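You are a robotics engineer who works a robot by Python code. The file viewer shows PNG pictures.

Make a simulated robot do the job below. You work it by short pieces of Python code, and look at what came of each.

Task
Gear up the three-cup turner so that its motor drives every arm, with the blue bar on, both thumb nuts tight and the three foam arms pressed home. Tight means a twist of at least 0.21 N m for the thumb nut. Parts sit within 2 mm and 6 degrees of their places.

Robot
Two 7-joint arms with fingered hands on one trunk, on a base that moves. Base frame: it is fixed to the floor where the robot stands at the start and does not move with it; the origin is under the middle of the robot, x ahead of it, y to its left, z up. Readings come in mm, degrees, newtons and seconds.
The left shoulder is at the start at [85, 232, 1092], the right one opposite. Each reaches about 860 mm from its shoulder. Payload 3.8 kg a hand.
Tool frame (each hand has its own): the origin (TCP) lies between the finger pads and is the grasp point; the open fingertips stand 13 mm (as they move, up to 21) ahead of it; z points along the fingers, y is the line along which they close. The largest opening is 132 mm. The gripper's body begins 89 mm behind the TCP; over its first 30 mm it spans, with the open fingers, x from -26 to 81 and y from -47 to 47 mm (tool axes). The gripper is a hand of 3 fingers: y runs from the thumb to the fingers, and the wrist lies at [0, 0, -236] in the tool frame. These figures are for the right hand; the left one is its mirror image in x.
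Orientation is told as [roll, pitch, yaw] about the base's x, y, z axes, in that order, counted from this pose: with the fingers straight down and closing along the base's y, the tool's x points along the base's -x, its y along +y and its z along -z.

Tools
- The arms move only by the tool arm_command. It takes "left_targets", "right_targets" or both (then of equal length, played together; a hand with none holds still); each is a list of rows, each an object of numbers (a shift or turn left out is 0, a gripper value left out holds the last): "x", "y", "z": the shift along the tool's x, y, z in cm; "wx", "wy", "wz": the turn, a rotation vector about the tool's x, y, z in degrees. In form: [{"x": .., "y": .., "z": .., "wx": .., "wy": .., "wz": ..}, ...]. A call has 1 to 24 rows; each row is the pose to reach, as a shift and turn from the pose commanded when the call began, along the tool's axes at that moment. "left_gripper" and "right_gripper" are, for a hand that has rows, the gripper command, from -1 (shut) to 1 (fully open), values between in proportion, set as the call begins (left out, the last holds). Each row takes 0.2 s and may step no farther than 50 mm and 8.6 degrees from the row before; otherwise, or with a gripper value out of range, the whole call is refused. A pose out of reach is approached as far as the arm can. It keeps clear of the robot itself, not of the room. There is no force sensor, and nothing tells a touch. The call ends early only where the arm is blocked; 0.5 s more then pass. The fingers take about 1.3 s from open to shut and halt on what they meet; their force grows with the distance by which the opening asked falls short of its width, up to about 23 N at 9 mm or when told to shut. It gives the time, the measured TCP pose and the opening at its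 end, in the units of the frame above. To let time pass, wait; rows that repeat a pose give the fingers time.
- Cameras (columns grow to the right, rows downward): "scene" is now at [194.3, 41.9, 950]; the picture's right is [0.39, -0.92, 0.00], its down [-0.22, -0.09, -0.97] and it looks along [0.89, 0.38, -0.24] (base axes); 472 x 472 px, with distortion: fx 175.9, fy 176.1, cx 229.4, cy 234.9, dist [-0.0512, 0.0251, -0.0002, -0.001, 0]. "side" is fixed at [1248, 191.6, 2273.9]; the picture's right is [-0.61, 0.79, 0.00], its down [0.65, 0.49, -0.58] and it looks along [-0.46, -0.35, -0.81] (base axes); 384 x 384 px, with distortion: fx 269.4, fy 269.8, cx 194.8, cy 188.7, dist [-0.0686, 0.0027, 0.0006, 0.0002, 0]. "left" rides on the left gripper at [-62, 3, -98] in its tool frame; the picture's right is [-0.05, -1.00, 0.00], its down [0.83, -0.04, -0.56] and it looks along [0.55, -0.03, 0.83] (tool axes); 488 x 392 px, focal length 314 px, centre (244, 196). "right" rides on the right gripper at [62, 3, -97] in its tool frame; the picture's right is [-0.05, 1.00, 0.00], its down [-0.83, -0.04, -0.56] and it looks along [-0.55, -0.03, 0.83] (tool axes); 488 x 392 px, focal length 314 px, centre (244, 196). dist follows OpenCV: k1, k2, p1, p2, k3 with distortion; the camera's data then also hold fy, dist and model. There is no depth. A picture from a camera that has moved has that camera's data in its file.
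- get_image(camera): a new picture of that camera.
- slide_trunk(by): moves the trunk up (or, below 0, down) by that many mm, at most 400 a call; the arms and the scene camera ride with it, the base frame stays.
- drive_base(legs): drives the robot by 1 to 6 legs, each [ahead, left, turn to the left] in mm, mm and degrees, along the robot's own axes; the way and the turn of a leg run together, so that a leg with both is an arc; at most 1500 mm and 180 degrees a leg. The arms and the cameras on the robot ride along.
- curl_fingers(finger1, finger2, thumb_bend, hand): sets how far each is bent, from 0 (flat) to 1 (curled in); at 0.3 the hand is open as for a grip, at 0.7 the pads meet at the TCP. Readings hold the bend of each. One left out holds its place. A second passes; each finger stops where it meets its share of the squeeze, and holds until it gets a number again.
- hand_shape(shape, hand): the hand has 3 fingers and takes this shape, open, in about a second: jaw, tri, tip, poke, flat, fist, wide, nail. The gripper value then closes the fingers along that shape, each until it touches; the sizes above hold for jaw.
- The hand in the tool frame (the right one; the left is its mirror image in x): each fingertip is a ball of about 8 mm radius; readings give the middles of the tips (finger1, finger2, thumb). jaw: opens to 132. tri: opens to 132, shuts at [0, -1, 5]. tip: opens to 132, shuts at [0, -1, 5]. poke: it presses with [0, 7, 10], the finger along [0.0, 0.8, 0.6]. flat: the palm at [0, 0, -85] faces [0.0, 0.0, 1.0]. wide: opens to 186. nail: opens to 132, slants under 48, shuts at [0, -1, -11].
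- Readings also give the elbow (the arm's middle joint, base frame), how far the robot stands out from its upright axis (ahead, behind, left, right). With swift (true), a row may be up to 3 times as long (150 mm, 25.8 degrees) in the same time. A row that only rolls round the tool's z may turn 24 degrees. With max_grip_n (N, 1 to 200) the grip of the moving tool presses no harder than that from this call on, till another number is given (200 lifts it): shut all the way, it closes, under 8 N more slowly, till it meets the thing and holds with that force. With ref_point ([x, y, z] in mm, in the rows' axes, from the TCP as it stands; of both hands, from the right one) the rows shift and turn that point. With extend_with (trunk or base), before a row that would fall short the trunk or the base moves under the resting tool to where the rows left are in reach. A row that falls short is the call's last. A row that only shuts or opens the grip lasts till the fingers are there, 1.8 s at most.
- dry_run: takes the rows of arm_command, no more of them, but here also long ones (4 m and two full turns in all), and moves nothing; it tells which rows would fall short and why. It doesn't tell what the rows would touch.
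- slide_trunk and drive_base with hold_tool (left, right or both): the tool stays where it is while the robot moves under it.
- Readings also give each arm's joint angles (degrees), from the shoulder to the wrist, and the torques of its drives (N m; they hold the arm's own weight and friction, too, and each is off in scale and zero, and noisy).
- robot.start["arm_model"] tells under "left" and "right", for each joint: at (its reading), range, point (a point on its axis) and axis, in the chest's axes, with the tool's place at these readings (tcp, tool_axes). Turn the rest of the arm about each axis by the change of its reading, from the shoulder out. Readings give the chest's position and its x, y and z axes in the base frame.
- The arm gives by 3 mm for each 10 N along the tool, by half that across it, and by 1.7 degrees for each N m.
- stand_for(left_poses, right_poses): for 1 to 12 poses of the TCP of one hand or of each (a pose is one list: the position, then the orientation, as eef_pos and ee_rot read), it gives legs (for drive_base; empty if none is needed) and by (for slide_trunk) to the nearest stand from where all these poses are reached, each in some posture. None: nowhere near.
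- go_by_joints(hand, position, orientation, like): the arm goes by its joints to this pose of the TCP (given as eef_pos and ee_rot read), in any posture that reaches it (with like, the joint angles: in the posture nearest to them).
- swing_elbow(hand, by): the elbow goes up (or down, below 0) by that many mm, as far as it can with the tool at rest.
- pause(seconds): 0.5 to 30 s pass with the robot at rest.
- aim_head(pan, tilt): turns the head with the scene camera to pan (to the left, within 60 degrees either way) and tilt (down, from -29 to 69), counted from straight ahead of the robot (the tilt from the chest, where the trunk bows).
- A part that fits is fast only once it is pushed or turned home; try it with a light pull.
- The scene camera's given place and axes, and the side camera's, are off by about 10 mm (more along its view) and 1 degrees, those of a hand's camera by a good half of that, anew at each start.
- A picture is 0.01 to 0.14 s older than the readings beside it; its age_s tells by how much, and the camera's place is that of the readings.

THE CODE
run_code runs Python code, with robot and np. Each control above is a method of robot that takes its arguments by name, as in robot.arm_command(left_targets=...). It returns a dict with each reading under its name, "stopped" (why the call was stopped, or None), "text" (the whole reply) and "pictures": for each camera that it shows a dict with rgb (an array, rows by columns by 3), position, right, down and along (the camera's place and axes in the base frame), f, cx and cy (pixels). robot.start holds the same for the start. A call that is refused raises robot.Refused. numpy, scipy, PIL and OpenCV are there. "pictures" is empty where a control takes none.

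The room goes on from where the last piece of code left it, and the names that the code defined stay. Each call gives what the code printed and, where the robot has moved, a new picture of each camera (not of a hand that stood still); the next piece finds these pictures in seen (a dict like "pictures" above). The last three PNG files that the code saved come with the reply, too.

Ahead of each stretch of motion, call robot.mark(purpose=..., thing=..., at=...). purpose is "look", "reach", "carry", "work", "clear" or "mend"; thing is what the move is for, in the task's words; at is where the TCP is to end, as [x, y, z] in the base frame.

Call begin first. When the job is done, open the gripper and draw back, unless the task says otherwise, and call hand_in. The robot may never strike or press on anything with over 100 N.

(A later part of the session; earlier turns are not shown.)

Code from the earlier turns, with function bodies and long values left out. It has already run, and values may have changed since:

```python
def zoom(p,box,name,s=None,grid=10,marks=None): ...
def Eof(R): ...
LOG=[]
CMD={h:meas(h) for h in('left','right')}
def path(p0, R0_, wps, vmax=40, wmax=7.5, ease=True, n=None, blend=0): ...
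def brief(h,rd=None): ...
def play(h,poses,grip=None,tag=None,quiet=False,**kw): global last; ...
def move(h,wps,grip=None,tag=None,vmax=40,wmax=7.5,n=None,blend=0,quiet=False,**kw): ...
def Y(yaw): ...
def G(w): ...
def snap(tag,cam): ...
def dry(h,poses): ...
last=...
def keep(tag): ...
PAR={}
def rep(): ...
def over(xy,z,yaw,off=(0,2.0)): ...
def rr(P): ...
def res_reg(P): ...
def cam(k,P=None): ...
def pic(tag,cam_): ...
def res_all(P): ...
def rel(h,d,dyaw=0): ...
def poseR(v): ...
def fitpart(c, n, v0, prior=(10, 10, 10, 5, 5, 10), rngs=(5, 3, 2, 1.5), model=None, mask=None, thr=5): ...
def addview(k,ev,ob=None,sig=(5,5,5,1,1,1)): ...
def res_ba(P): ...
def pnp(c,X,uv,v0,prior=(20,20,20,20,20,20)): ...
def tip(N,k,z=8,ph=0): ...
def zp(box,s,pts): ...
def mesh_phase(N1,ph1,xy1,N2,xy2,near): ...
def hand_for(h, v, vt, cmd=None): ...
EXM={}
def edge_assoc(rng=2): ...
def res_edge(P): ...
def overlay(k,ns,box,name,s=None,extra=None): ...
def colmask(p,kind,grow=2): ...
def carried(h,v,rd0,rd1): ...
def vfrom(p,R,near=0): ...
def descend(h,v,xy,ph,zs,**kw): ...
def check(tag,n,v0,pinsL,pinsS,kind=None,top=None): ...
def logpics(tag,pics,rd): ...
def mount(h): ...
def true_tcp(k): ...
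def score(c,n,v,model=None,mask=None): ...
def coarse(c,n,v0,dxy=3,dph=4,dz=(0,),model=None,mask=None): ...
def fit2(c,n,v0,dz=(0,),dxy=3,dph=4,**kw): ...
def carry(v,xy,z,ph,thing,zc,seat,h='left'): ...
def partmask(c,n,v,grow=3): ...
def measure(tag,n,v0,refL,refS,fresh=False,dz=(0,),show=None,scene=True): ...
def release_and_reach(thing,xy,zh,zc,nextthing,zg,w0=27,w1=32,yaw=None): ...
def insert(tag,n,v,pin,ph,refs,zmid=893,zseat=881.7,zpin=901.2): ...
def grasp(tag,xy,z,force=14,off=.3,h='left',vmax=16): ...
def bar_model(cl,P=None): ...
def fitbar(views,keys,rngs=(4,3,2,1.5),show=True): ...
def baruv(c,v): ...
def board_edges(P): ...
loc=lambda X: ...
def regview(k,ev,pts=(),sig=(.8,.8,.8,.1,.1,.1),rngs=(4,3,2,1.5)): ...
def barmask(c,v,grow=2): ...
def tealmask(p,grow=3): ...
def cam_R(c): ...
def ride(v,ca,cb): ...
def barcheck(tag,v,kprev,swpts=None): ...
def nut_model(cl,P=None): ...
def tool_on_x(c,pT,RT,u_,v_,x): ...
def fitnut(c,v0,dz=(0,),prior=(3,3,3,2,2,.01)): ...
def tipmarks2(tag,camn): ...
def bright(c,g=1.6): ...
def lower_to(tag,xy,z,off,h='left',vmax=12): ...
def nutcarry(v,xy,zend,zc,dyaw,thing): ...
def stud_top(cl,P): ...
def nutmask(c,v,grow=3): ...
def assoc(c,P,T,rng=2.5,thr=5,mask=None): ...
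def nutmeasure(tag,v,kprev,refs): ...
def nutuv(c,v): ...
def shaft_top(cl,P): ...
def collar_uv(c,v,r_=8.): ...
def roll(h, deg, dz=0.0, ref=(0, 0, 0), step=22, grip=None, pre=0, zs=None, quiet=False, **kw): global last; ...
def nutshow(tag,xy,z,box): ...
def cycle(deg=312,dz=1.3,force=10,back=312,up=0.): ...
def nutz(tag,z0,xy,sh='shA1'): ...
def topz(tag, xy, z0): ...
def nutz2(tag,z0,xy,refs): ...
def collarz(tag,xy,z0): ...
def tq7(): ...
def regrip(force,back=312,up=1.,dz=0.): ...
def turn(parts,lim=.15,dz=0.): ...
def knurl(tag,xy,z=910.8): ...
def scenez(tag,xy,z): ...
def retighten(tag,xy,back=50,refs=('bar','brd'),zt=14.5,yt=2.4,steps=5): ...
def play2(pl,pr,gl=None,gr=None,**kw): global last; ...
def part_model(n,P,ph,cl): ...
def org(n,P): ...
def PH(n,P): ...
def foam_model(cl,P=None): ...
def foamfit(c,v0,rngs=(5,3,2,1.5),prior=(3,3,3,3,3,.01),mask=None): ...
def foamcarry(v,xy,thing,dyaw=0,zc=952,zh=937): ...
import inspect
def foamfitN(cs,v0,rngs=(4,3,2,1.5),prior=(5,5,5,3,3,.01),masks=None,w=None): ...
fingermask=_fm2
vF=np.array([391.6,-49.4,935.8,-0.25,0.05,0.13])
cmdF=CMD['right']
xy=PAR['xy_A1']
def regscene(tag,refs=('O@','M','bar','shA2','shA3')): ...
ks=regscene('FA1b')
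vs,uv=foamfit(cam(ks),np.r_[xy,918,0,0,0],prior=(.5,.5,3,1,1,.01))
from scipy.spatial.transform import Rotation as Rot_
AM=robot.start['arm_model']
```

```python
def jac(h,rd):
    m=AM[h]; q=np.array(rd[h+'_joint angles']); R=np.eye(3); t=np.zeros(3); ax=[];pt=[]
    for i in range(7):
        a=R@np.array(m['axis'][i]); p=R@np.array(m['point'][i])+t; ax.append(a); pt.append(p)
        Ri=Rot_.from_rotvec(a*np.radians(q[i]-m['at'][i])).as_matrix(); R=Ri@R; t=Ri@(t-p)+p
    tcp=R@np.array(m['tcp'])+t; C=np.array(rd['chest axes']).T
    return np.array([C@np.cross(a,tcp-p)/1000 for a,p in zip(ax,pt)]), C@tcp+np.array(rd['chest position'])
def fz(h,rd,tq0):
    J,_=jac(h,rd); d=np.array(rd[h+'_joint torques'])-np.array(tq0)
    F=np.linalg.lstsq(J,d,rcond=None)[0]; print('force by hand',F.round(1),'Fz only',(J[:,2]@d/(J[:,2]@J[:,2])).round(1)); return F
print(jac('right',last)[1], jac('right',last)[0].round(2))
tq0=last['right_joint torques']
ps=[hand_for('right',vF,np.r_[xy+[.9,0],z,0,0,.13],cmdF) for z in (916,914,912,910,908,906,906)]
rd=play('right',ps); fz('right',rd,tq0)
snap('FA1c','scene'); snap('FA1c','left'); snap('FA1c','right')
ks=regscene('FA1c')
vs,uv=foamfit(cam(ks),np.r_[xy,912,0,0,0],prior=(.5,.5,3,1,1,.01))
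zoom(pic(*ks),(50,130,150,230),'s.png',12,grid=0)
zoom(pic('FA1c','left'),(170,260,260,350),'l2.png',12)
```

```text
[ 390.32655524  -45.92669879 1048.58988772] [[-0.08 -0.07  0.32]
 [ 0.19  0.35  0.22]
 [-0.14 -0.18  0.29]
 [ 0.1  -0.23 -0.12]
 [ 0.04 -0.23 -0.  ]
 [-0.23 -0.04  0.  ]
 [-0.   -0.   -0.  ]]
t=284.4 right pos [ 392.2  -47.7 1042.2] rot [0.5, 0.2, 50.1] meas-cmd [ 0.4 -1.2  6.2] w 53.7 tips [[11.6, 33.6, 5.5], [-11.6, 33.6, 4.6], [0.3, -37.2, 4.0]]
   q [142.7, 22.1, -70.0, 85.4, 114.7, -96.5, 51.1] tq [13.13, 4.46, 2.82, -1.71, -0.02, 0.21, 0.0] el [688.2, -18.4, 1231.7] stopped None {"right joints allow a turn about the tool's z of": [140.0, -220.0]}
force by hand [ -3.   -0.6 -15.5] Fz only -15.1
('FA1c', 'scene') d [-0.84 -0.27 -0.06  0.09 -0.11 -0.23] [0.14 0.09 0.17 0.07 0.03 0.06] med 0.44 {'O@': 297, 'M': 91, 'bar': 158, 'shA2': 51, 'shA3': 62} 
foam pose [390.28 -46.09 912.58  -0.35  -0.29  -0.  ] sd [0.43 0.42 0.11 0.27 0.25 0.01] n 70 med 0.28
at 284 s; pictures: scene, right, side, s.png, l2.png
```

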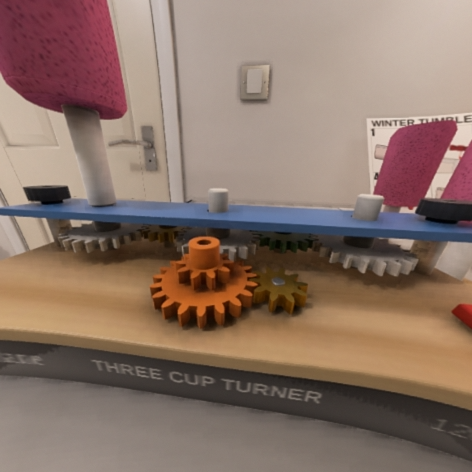

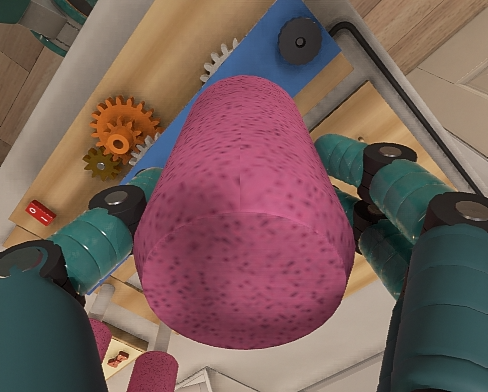

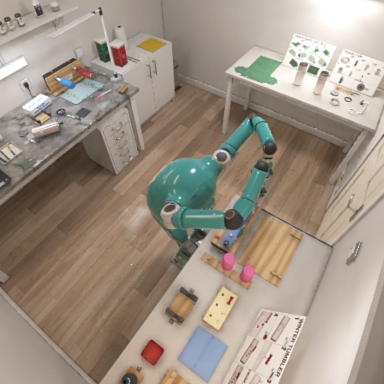

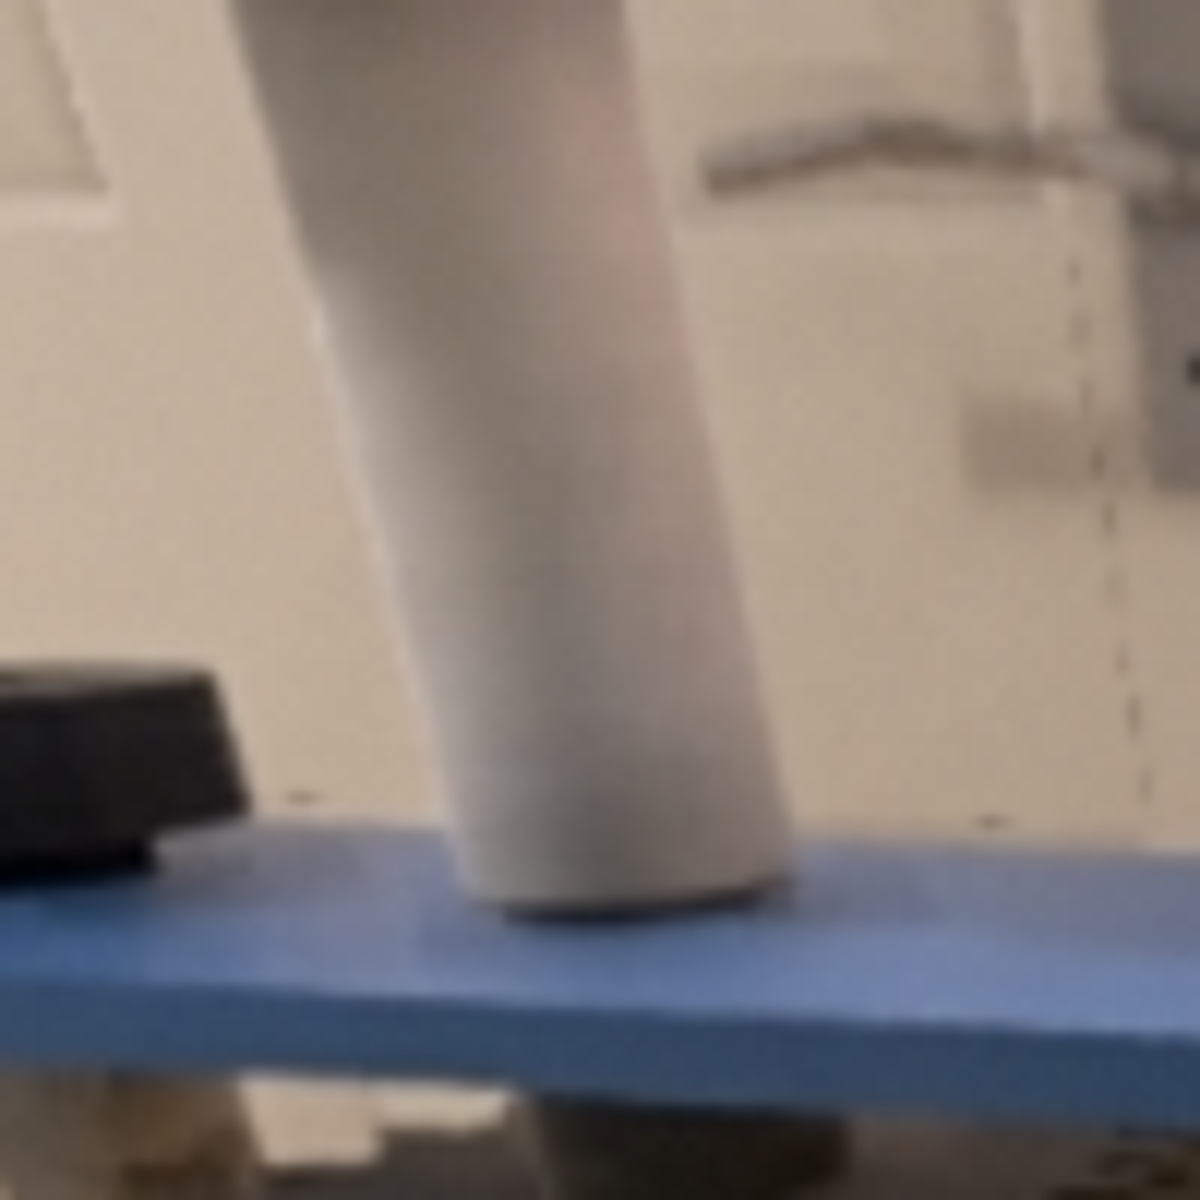

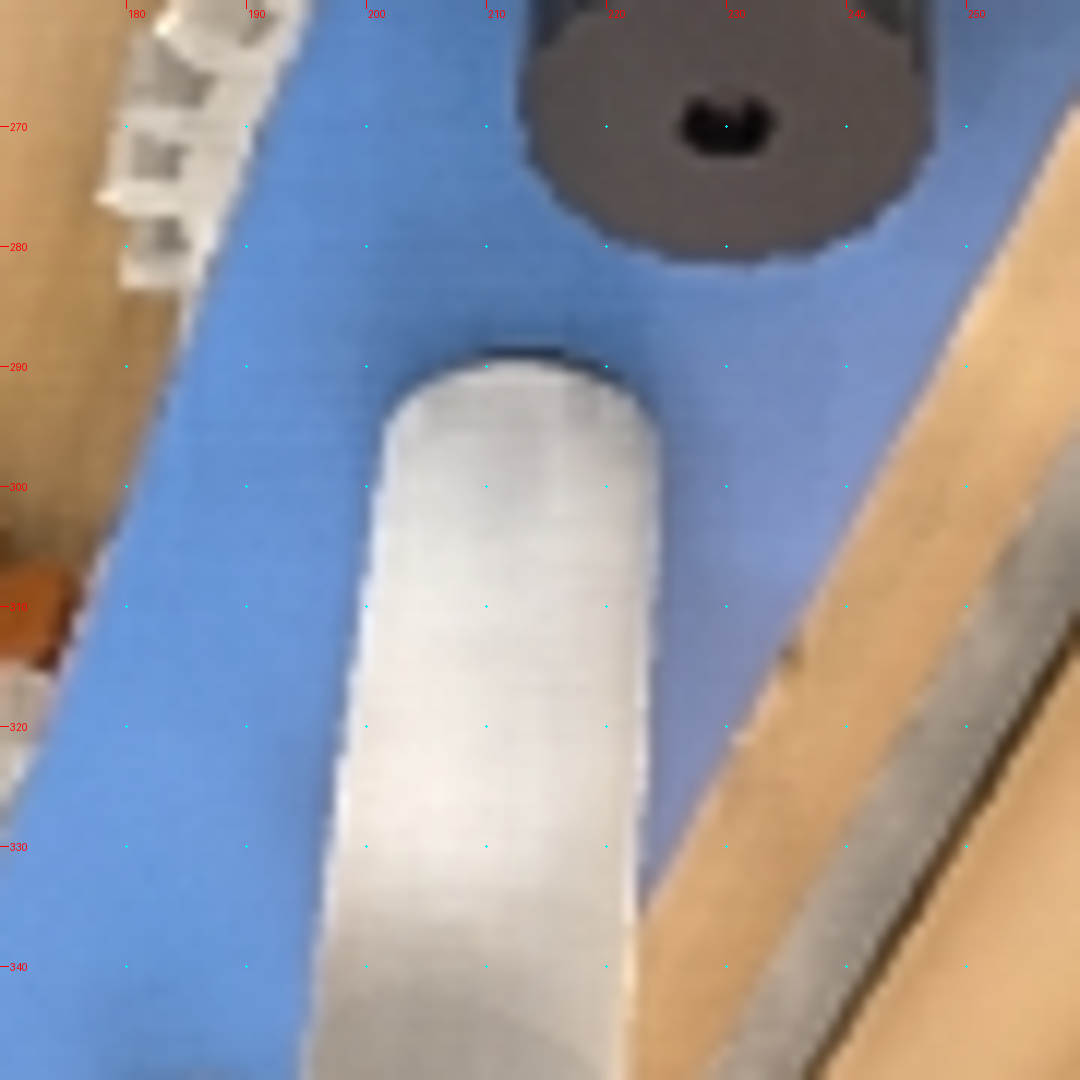

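```python
ps=[hand_for('right',vF,np.r_[xy+[.9,0],z,0,0,.13],cmdF) for z in (904,902,901,901)]
rd=play('right',ps); fz('right',rd,tq0)
snap('FA1d','scene'); snap('FA1d','left'); snap('FA1d','right')
ks=regscene('FA1d')
vs,uv=foamfit(cam(ks),np.r_[xy,912,0,0,0],prior=(.5,.5,3,1,1,.01))
zoom(pic(*ks),(50,130,150,230),'s.png',12,grid=0)
zoom(pic('FA1d','left'),(170,260,260,350),'l2.png',12)
```

```text
t=285.2 right pos [ 392.1  -48.  1041.7] rot [0.6, 0.2, 50.1] meas-cmd [ 0.3 -1.5 10.7] w 53.7 tips [[11.6, 33.6, 5.5], [-11.6, 33.6, 4.6], [-0.6, -36.7, 3.3]]
   q [142.6, 22.0, -69.9, 85.5, 114.6, -96.4, 51.1] tq [10.63, 2.01, -0.48, -0.57, -0.02, 0.29, 0.04] el [686.4, -18.1, 1228.8] stopped None {"right joints allow a turn about the tool's z of": [140.0, -230.0]}
force by hand [ -3.5  -0.7 -25.2] Fz only -24.8
('FA1d', 'scene') d [-0.76 -0.21 -0.04  0.06 -0.11 -0.2 ] [0.14 0.09 0.17 0.07 0.03 0.06] med 0.44 {'O@': 297, 'M': 93, 'bar': 158, 'shA2': 52, 'shA3': 62} 
foam pose [390.31 -46.32 912.62  -0.46  -0.47  -0.  ] sd [0.43 0.41 0.11 0.27 0.25 0.01] n 68 med 0.25
at 285 s; pictures: scene, side, s.png, l2.png
```

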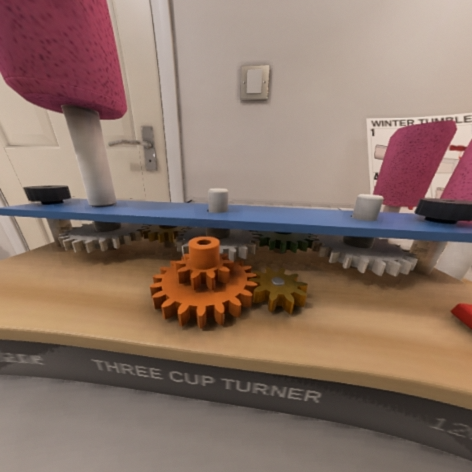

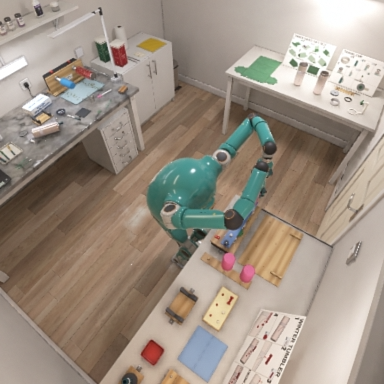

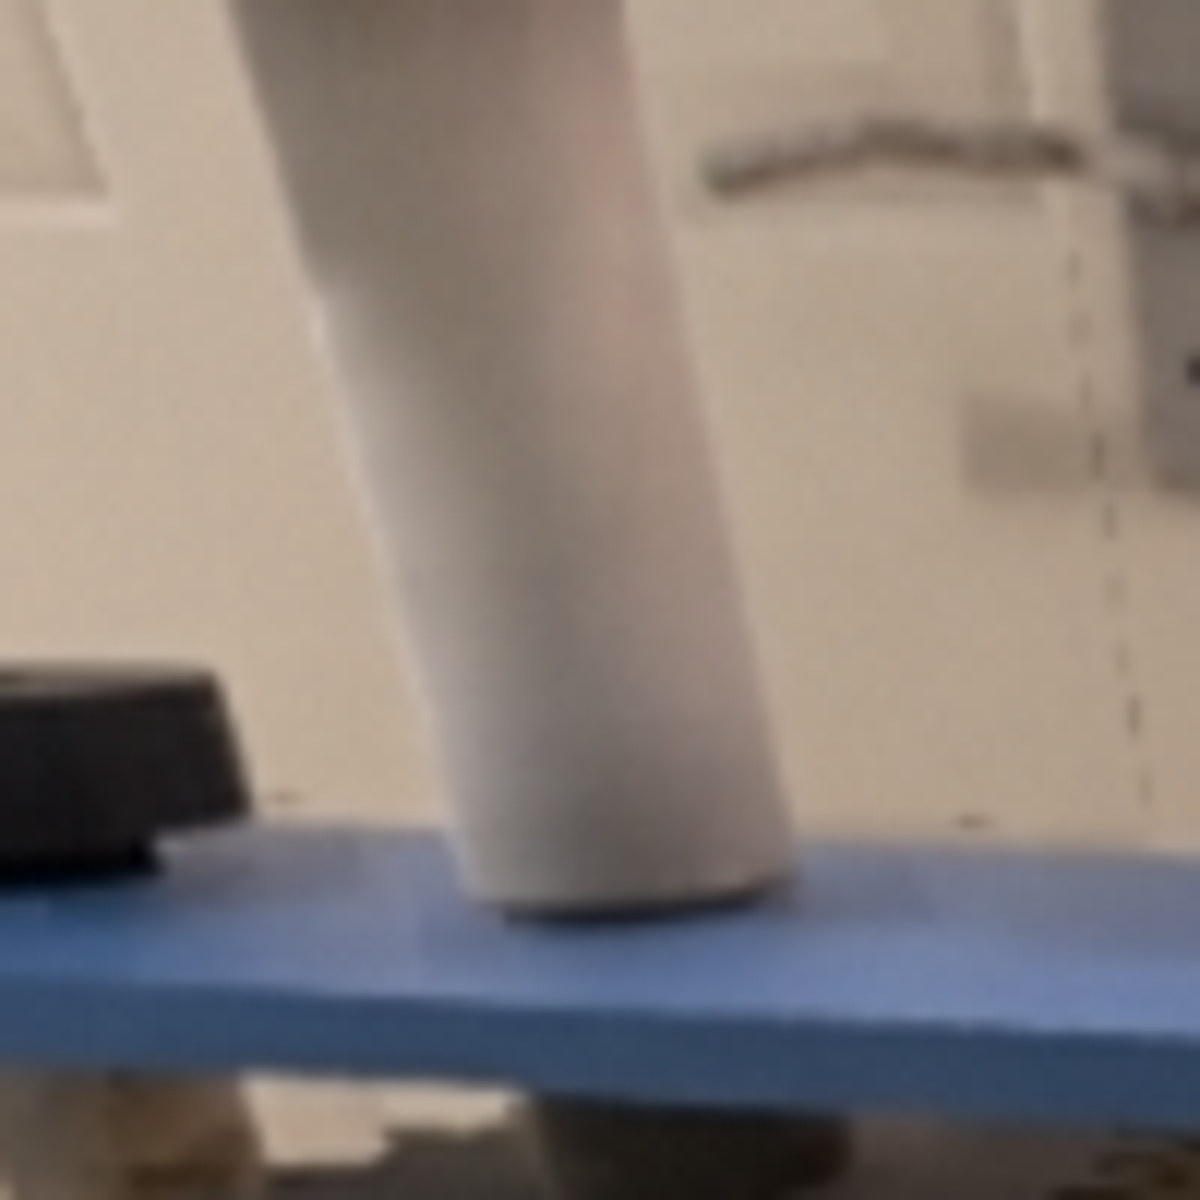

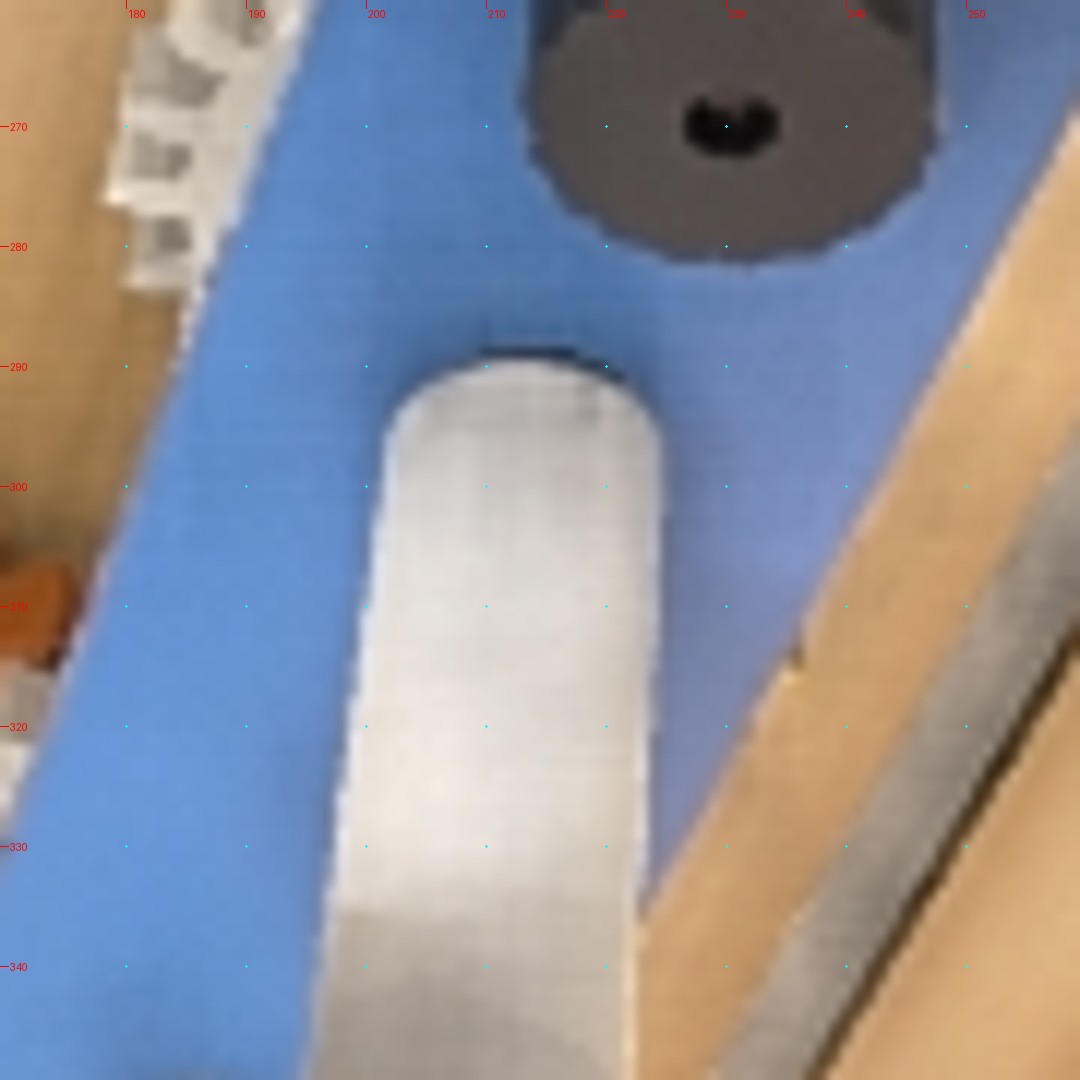

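```python
robot.mark(purpose='work',thing='first foam arm: light pull to check',at=[392.,-47.,1044.])
ps=[hand_for('right',vF,np.r_[xy+[.9,0],z,0,0,.13],cmdF) for z in (906,911,913,914,914)]
rd=play('right',ps); fz('right',rd,tq0)
snap('FA1e','scene'); snap('FA1e','left'); snap('FA1e','right')
ks=regscene('FA1e')
vs,uv=foamfit(cam(ks),np.r_[xy,912,0,0,0],prior=(.5,.5,3,1,1,.01))
zoom(pic(*ks),(50,130,150,230),'s.png',12,grid=0)
zoom(pic('FA1e','left'),(170,260,260,350),'l2.png',12)
```

```text
t=286.3 right pos [ 391.5  -46.4 1045.1] rot [0.3, 0.1, 50.1] meas-cmd [-0.3  0.1  1.1] w 53.7 tips [[11.6, 33.6, 5.5], [-11.6, 33.6, 4.6], [0.6, -37.4, 3.8]]
   q [142.8, 21.9, -69.7, 85.0, 114.8, -97.0, 51.0] tq [17.82, 9.02, 8.48, -2.98, -0.07, 0.21, 0.04] el [684.1, -20.5, 1231.9] stopped None {"right joints allow a turn about the tool's z of": [140.0, -220.0]}
force by hand [-1. -1.  2.] Fz only 2.0
('FA1e', 'scene') d [-0.77 -0.31 -0.04  0.08 -0.12 -0.2 ] [0.14 0.09 0.17 0.07 0.03 0.06] med 0.43 {'O@': 297, 'M': 87, 'bar': 158, 'shA2': 49, 'shA3': 66} 
foam pose [390.26 -46.27 913.49  -0.2   -0.16  -0.  ] sd [0.44 0.42 0.11 0.27 0.25 0.01] n 68 med 0.28
at 286 s; pictures: scene, side, s.png, l2.png
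```

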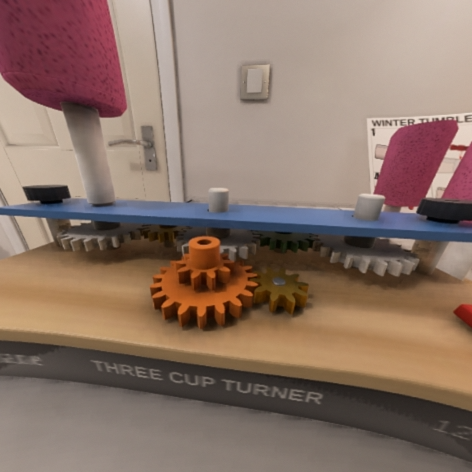

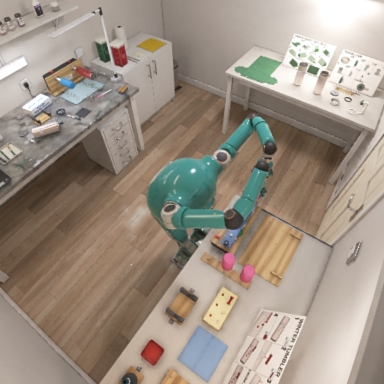

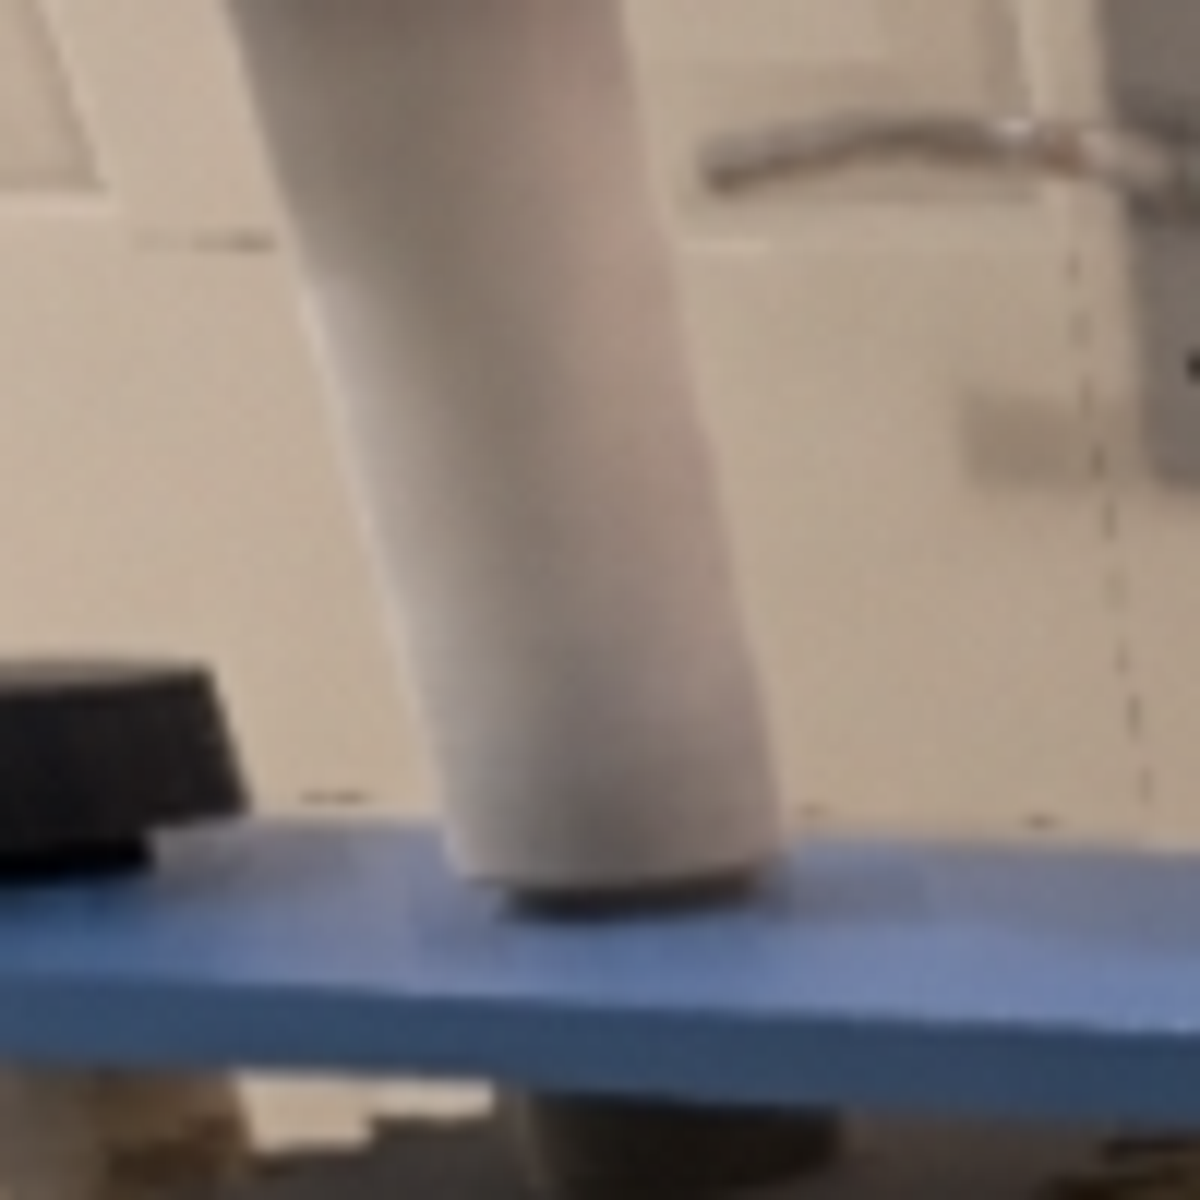

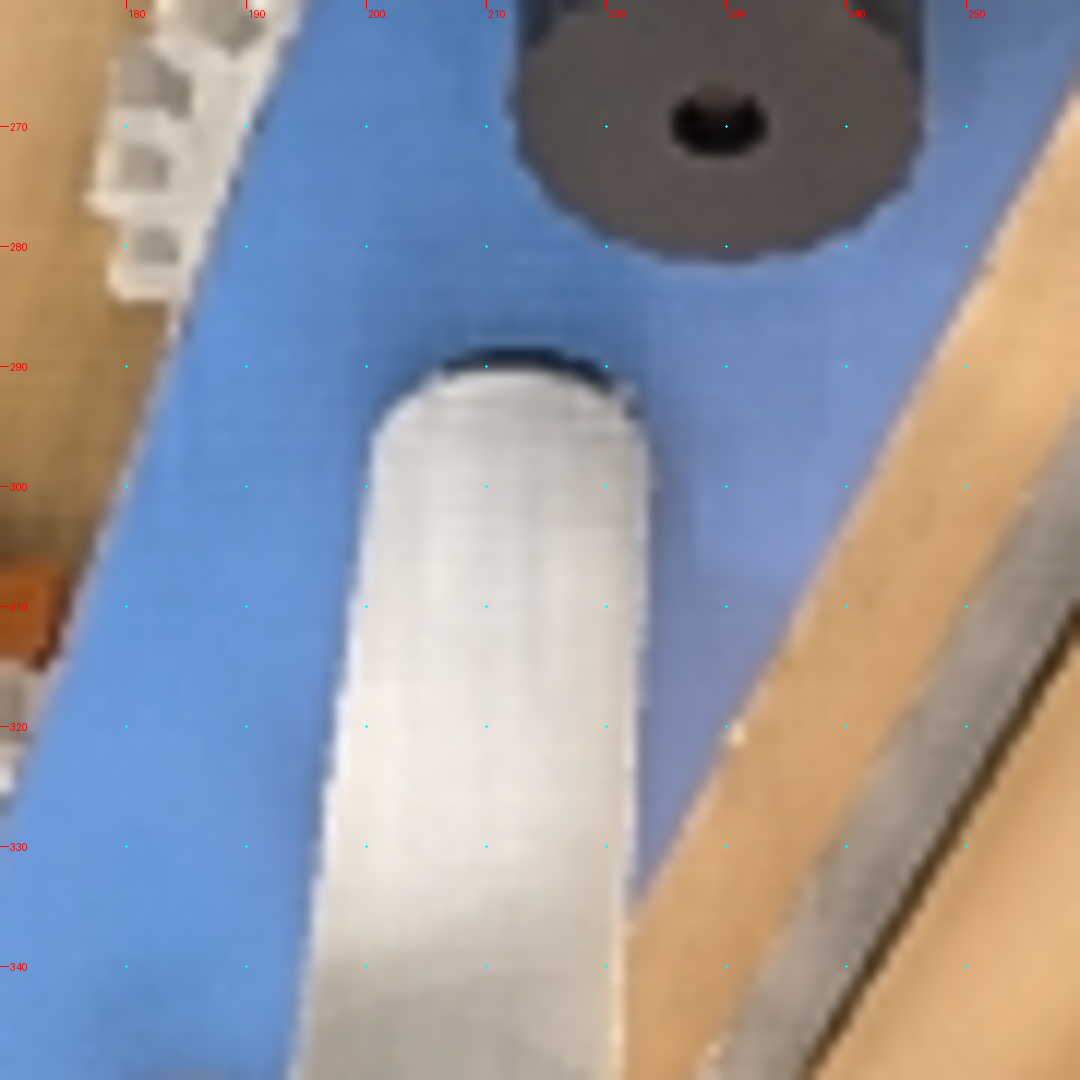

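```python
import cv2
def shift(k1,k2,box):
    a=pic(*k1)['rgb'].astype(np.float32).mean(2); b=pic(*k2)['rgb'].astype(np.float32).mean(2); x0,y0,x1,y1=box
    m=np.zeros(a.shape,np.uint8); m[y0:y1,x0:x1]=1
    W=np.float32([[1,0,x0],[0,1,y0]])
    cc,W=cv2.findTransformECC(a[y0:y1,x0:x1],b,W,cv2.MOTION_TRANSLATION,(3,100,1e-6),None,1)
    return (W[:,2]-[x0,y0]).round(2),round(cc,3)
for t in ('FA1','FA1b','FA1c','FA1e'):
    k1=('FA1d','scene');k2=(t,'scene')
    print(t,'gear',shift(k1,k2,(55,232,125,252)),'nut',shift(k1,k2,(20,182,72,204)),'gearA3',shift(k1,k2,(325,250,420,280)),'foam',shift(k1,k2,(10,70,125,112)) if t in('FA1c','FA1e') else '')
a=zoom(pic('FA1d','scene'),(45,185,155,260),'a.png',11,grid=10); b=zoom(pic('FA1e','scene'),(45,185,155,260),'b.png',11,grid=10)
```

```text
FA1 gear (array([-0.9 , -0.18]), 0.981) nut (array([-0.92, -0.38]), 0.997) gearA3 (array([1.02, 0.08]), 0.989) foam 
FA1b gear (array([-0.57, -0.46]), 0.973) nut (array([-0.65, -0.36]), 0.997) gearA3 (array([1.15, 0.09]), 0.99) foam 
FA1c gear (array([-0.16, -0.04]), 0.991) nut (array([-0.29, -0.12]), 0.999) gearA3 (array([0.46, 0.16]), 0.995) foam (array([ 0.14, -0.3 ]), 0.999)
FA1e gear (array([-1.27, -1.4 ]), 0.964) nut (array([-0.66, -0.48]), 0.997) gearA3 (array([1.38, 0.06]), 0.988) foam (array([-0.52, -2.7 ]), 0.996)
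at 286 s; pictures: a.png, b.png
```

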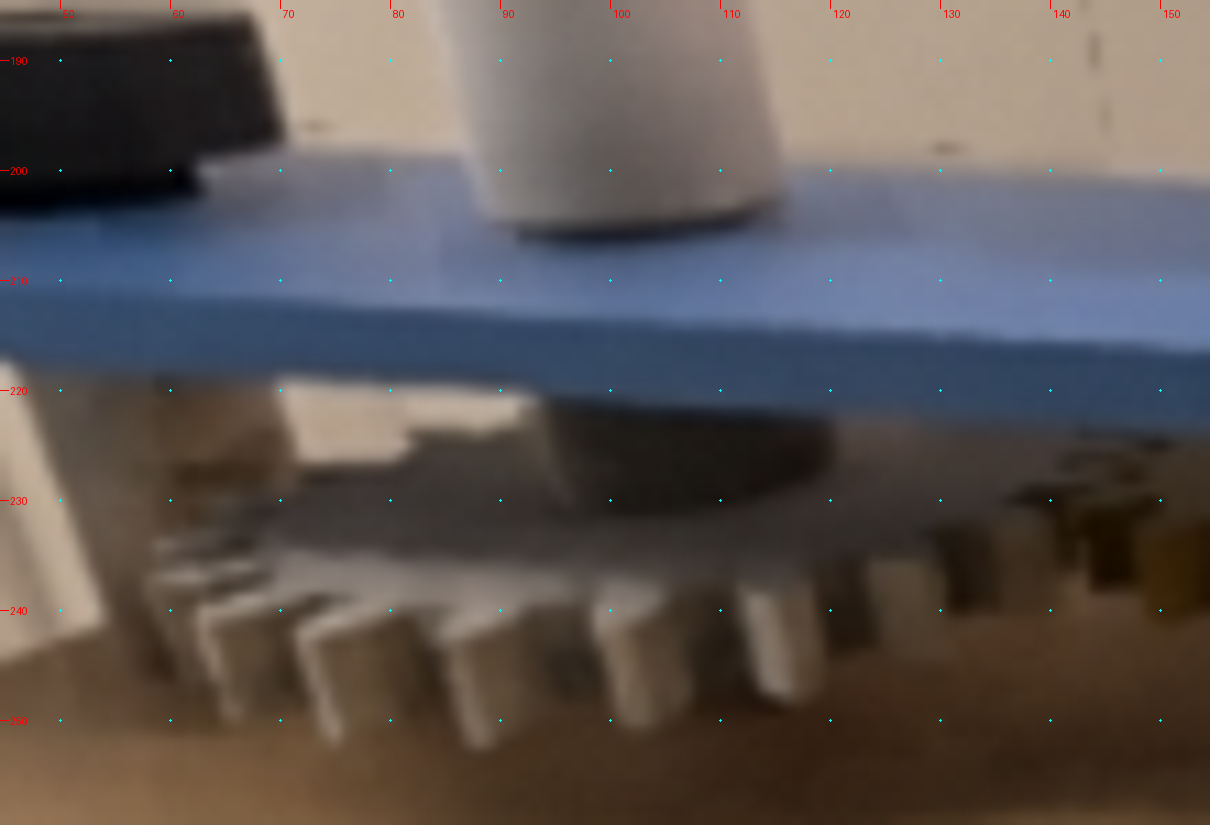

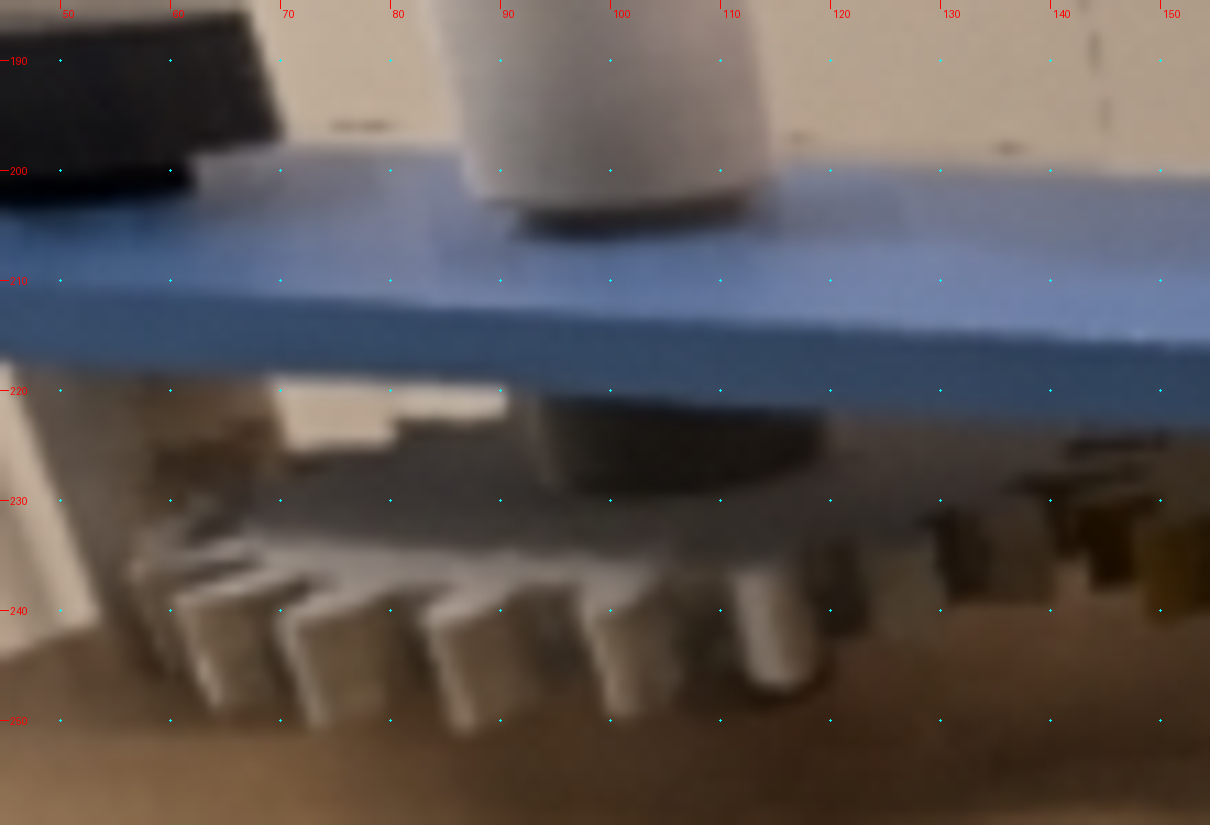

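```python
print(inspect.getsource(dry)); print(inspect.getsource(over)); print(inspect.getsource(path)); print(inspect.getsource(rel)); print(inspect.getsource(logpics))
print(cam(ks)['position'], PAR['xy_F2'], PAR['xy_F3'])
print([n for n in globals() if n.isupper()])
p0,R0=CMD['right']
for yaw in (50,130):
    ps=path(p0,R0,[(np.r_[p0[:2],1125],R0),(np.r_[PAR['xy_F2'],1125],Y(yaw)),(np.r_[PAR['xy_F2'],958],Y(yaw))],vmax=45,wmax=8)
    print(yaw,len(ps),dry('right',ps))
```

```text
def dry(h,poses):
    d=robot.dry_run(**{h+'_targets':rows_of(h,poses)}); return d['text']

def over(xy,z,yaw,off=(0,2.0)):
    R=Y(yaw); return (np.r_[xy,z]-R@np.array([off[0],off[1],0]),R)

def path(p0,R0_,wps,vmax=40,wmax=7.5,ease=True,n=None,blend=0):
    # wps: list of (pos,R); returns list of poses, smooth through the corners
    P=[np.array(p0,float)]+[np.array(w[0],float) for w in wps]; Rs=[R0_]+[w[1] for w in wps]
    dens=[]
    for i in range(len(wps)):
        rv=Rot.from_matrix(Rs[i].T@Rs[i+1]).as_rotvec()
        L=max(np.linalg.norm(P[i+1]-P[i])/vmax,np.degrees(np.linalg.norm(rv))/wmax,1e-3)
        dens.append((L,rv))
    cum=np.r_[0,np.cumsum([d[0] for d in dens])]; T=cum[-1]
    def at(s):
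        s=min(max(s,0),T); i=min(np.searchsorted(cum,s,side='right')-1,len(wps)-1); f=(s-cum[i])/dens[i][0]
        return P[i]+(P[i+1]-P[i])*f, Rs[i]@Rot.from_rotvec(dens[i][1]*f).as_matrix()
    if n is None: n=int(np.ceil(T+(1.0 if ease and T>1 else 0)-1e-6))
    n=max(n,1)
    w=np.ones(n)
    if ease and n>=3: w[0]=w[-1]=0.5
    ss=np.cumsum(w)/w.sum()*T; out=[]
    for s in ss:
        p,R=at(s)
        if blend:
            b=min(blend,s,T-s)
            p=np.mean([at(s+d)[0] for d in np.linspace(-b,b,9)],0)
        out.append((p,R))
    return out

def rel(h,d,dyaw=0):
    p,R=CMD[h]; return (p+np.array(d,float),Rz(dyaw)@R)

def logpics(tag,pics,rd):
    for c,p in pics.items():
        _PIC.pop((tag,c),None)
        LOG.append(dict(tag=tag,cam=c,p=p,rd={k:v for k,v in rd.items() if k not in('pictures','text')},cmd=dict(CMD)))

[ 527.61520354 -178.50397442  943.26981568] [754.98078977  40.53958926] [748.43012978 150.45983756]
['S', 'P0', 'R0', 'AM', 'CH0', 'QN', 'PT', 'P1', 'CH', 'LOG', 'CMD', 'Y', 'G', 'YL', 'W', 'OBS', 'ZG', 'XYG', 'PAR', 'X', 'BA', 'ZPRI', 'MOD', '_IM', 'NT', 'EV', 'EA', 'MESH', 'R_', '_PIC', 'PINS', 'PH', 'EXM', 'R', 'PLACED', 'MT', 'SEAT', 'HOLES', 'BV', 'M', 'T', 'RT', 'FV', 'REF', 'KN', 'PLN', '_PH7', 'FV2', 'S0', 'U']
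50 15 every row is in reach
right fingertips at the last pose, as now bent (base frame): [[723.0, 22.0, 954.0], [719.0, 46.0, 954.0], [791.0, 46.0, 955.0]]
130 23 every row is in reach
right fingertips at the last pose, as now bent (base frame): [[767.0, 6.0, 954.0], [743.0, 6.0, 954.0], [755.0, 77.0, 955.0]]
at 286 s; pictures: scene, side
```

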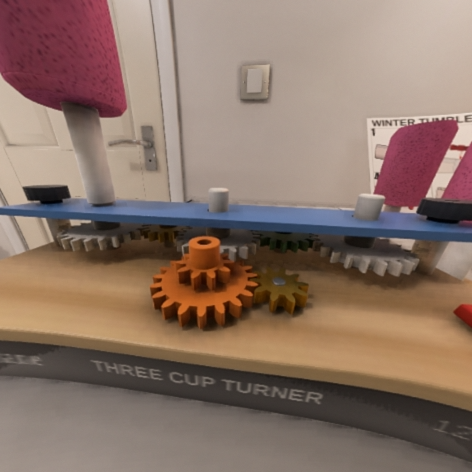

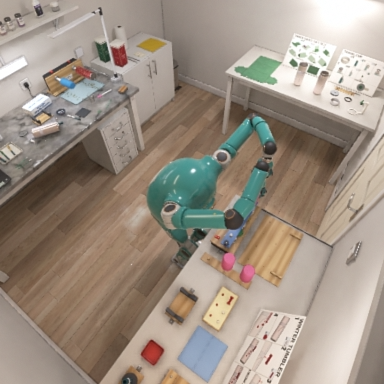

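```python
R0=np.diag([-1.,1,-1])
print(Eof(CMD['right'][1]), Eof(Y(130)))
for e in LOG:
    if e['tag'] in('Fa','Fb','Fc') and e['cam']=='right' and e.get('rd'): print(e['tag'],{k:e['rd'].get(k) for k in('right_eef_pos','right_ee_rot','right_joint angles','right_elbow','right_width')})
pc,Rc=CMD['right']
for yaw in (50,130):
    ps=path(pc,Rc,[(np.r_[pc[:2],1125],Rc),(np.r_[PAR['xy_F2'],1125],Y(yaw)),(np.r_[PAR['xy_F2'],958],Y(yaw))],vmax=45,wmax=8)
    print(yaw,len(ps),dry('right',ps))
```

```text
[ 0.26219746 -0.11015396 50.00014285] [  0.   0. 130.]
Fa {'right_eef_pos': [763.2, -70.7, 1043.3], 'right_ee_rot': [0.0, -0.4, 49.9], 'right_joint angles': [126.9, 92.3, -56.8, 134.8, 129.3, -102.3, 31.5], 'right_elbow': [1039.6, -134.4, 1199.6], 'right_width': 82.7}
Fb {'right_eef_pos': [761.4, -69.2, 954.8], 'right_ee_rot': [0.2, -0.3, 50.1], 'right_joint angles': [109.3, 93.0, -54.0, 144.0, 116.6, -93.3, 32.9], 'right_elbow': [1054.9, -133.1, 1162.4], 'right_width': 82.7}
Fc {'right_eef_pos': [761.3, -69.3, 955.0], 'right_ee_rot': [0.2, -0.3, 50.1], 'right_joint angles': [109.4, 93.0, -54.1, 144.0, 116.6, -93.3, 32.9], 'right_elbow': [1052.5, -133.4, 1163.6], 'right_width': 54.2}
50 15 every row is in reach
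right fingertips at the last pose, as now bent (base frame): [[721.0, 52.0, 954.0], [736.0, 71.0, 954.0], [783.0, 16.0, 955.0]]
130 17 every row is in reach
right fingertips at the last pose, as now bent (base frame): [[736.0, 9.0, 954.0], [721.0, 27.0, 954.0], [783.0, 63.0, 955.0]]
at 286 s; pictures: scene, side
```

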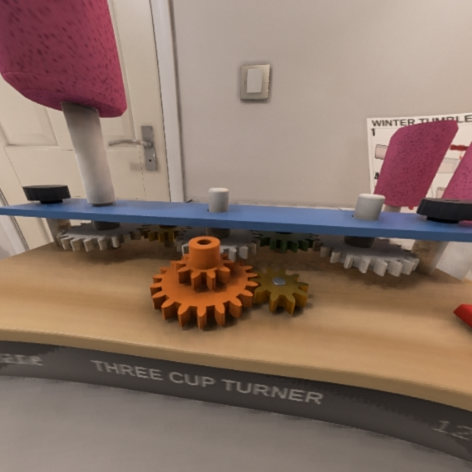

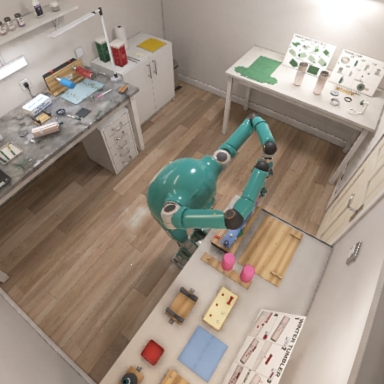

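```python
ps=[hand_for('right',vF,np.r_[xy+[.6,0],z,0,0,.13],cmdF) for z in (911.5,910.5)]
play('right',ps,quiet=True)
pc,Rc=CMD['right']
robot.mark(purpose='clear',thing='first foam arm',at=[float(pc[0]),float(pc[1]),1122.])
up=[(pc+[0,0,1],Rc),(pc+[0,0,1],Rc),(pc+[0,0,6],Rc),(pc+[0,0,30],Rc),(pc+[0,0,60],Rc),(np.r_[pc[:2],1120],Rc)]
play('right',up,grip=G(84))
tg=over(PAR['xy_F2'],1042,130,(0,.3))
robot.mark(purpose='reach',thing='second foam arm',at=[float(tg[0][0]),float(tg[0][1]),958.])
pc,Rc=CMD['right']; mid=pc+(tg[0]-pc)*.4; mid[2]=1122
move('right',[(mid,Y(82)),tg],vmax=45,wmax=8.3,blend=.8)
```

```text
t=288.5 right pos [ 391.6  -46.3 1122.2] rot [0.3, 0.2, 50.1] meas-cmd [0.1 0.2 2.2] w 81.8 tips [[12.1, 48.7, 6.0], [-12.1, 50.2, 4.6], [0.2, -50.9, 3.0]]
   q [149.8, 21.3, -66.5, 74.0, 119.4, -104.9, 46.1] tq [16.95, 8.61, 6.57, -3.25, 0.0, 0.13, 0.1] el [677.5, -42.3, 1267.1] stopped None {"right joints allow a turn about the tool's z of": [140.0, -220.0]}
t=291.2 right pos [ 755.6   39.  1042.1] rot [-0.1, 0.1, 130.1] meas-cmd [ 0.4 -1.7  0.1] w 82.1 tips [[12.1, 48.7, 6.0], [-12.1, 50.2, 4.6], [0.2, -50.9, 3.0]]
   q [124.9, 82.7, -63.8, 114.7, 116.8, -105.2, -61.4] tq [14.08, 1.74, 6.4, -3.01, -0.09, 0.08, 0.08] el [1010.1, -88.1, 1193.1] stopped None {"right joints allow a turn about the tool's z of": [240.0, -110.0]}
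at 291 s; pictures: scene, right, side
```

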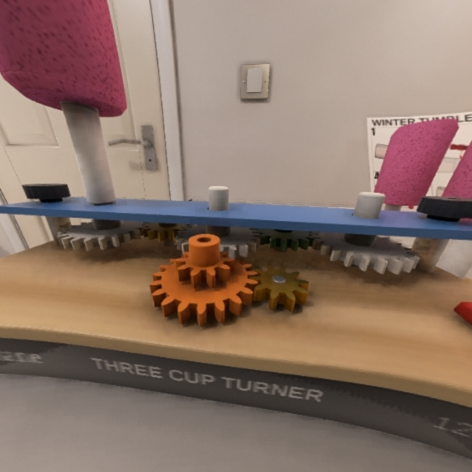

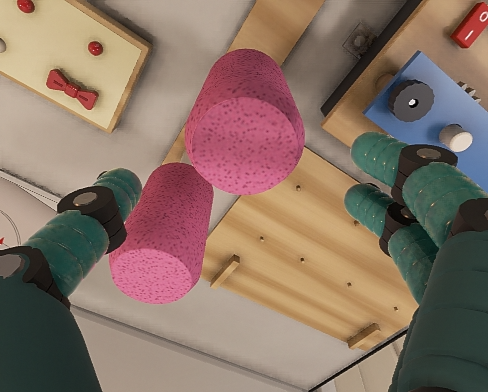

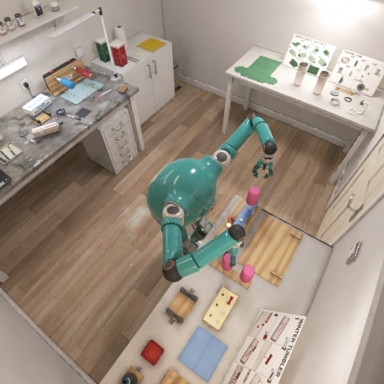

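```python
keep('Ga'); k=('Ga','right'); PAR['d_Ga_right']=np.zeros(6)
v,uv=foamfit(cam(k),np.r_[PAR['xy_F2'],826,0,0,0],rngs=(7,5,3,2,1.5),prior=(5,5,.5,1,1,.01))
v3_,uv3=foamfit(cam(k),np.r_[PAR['xy_F3'],826,0,0,0],rngs=(7,5,3,2,1.5),prior=(5,5,.5,1,1,.01))
zoom(cam(k),(80,20,330,320),'r.png',4,grid=0,marks=np.r_[uv,uv3])
print(true_tcp(k)[0], v[:3]+poseR(v)@[0,0,125])
ks=regscene('Ga'); vs,uvs=foamfit(cam(ks),np.r_[xy,912,0,0,0],prior=(.5,.5,3,1,1,.01))
zoom(pic(*ks),(45,150,155,260),'b.png',11,grid=10)
```

```text
foam pose [756.43  38.58 826.94   0.07   0.04   0.  ] sd [0.11 0.11 0.13 0.04 0.04 0.01] n 131 med 0.19
foam pose [749.65 148.67 826.83   0.21   0.06  -0.  ] sd [0.11 0.2  0.16 0.07 0.05 0.01] n 136 med 0.22
[ 756.77829289   38.20004841 1045.08148455] [756.51018354  38.42864668 951.94297557]
('Ga', 'scene') d [-0.61 -0.09  0.11 -0.04 -0.08 -0.19] [0.14 0.09 0.17 0.07 0.03 0.06] med 0.45 {'O@': 296, 'M': 94, 'bar': 157, 'shA2': 53, 'shA3': 59} 
foam pose [389.65 -45.71 912.49  -0.11   0.14   0.  ] sd [0.49 0.47 0.11 0.29 0.28 0.01] n 68 med 0.22
at 291 s; pictures: r.png, b.png
```

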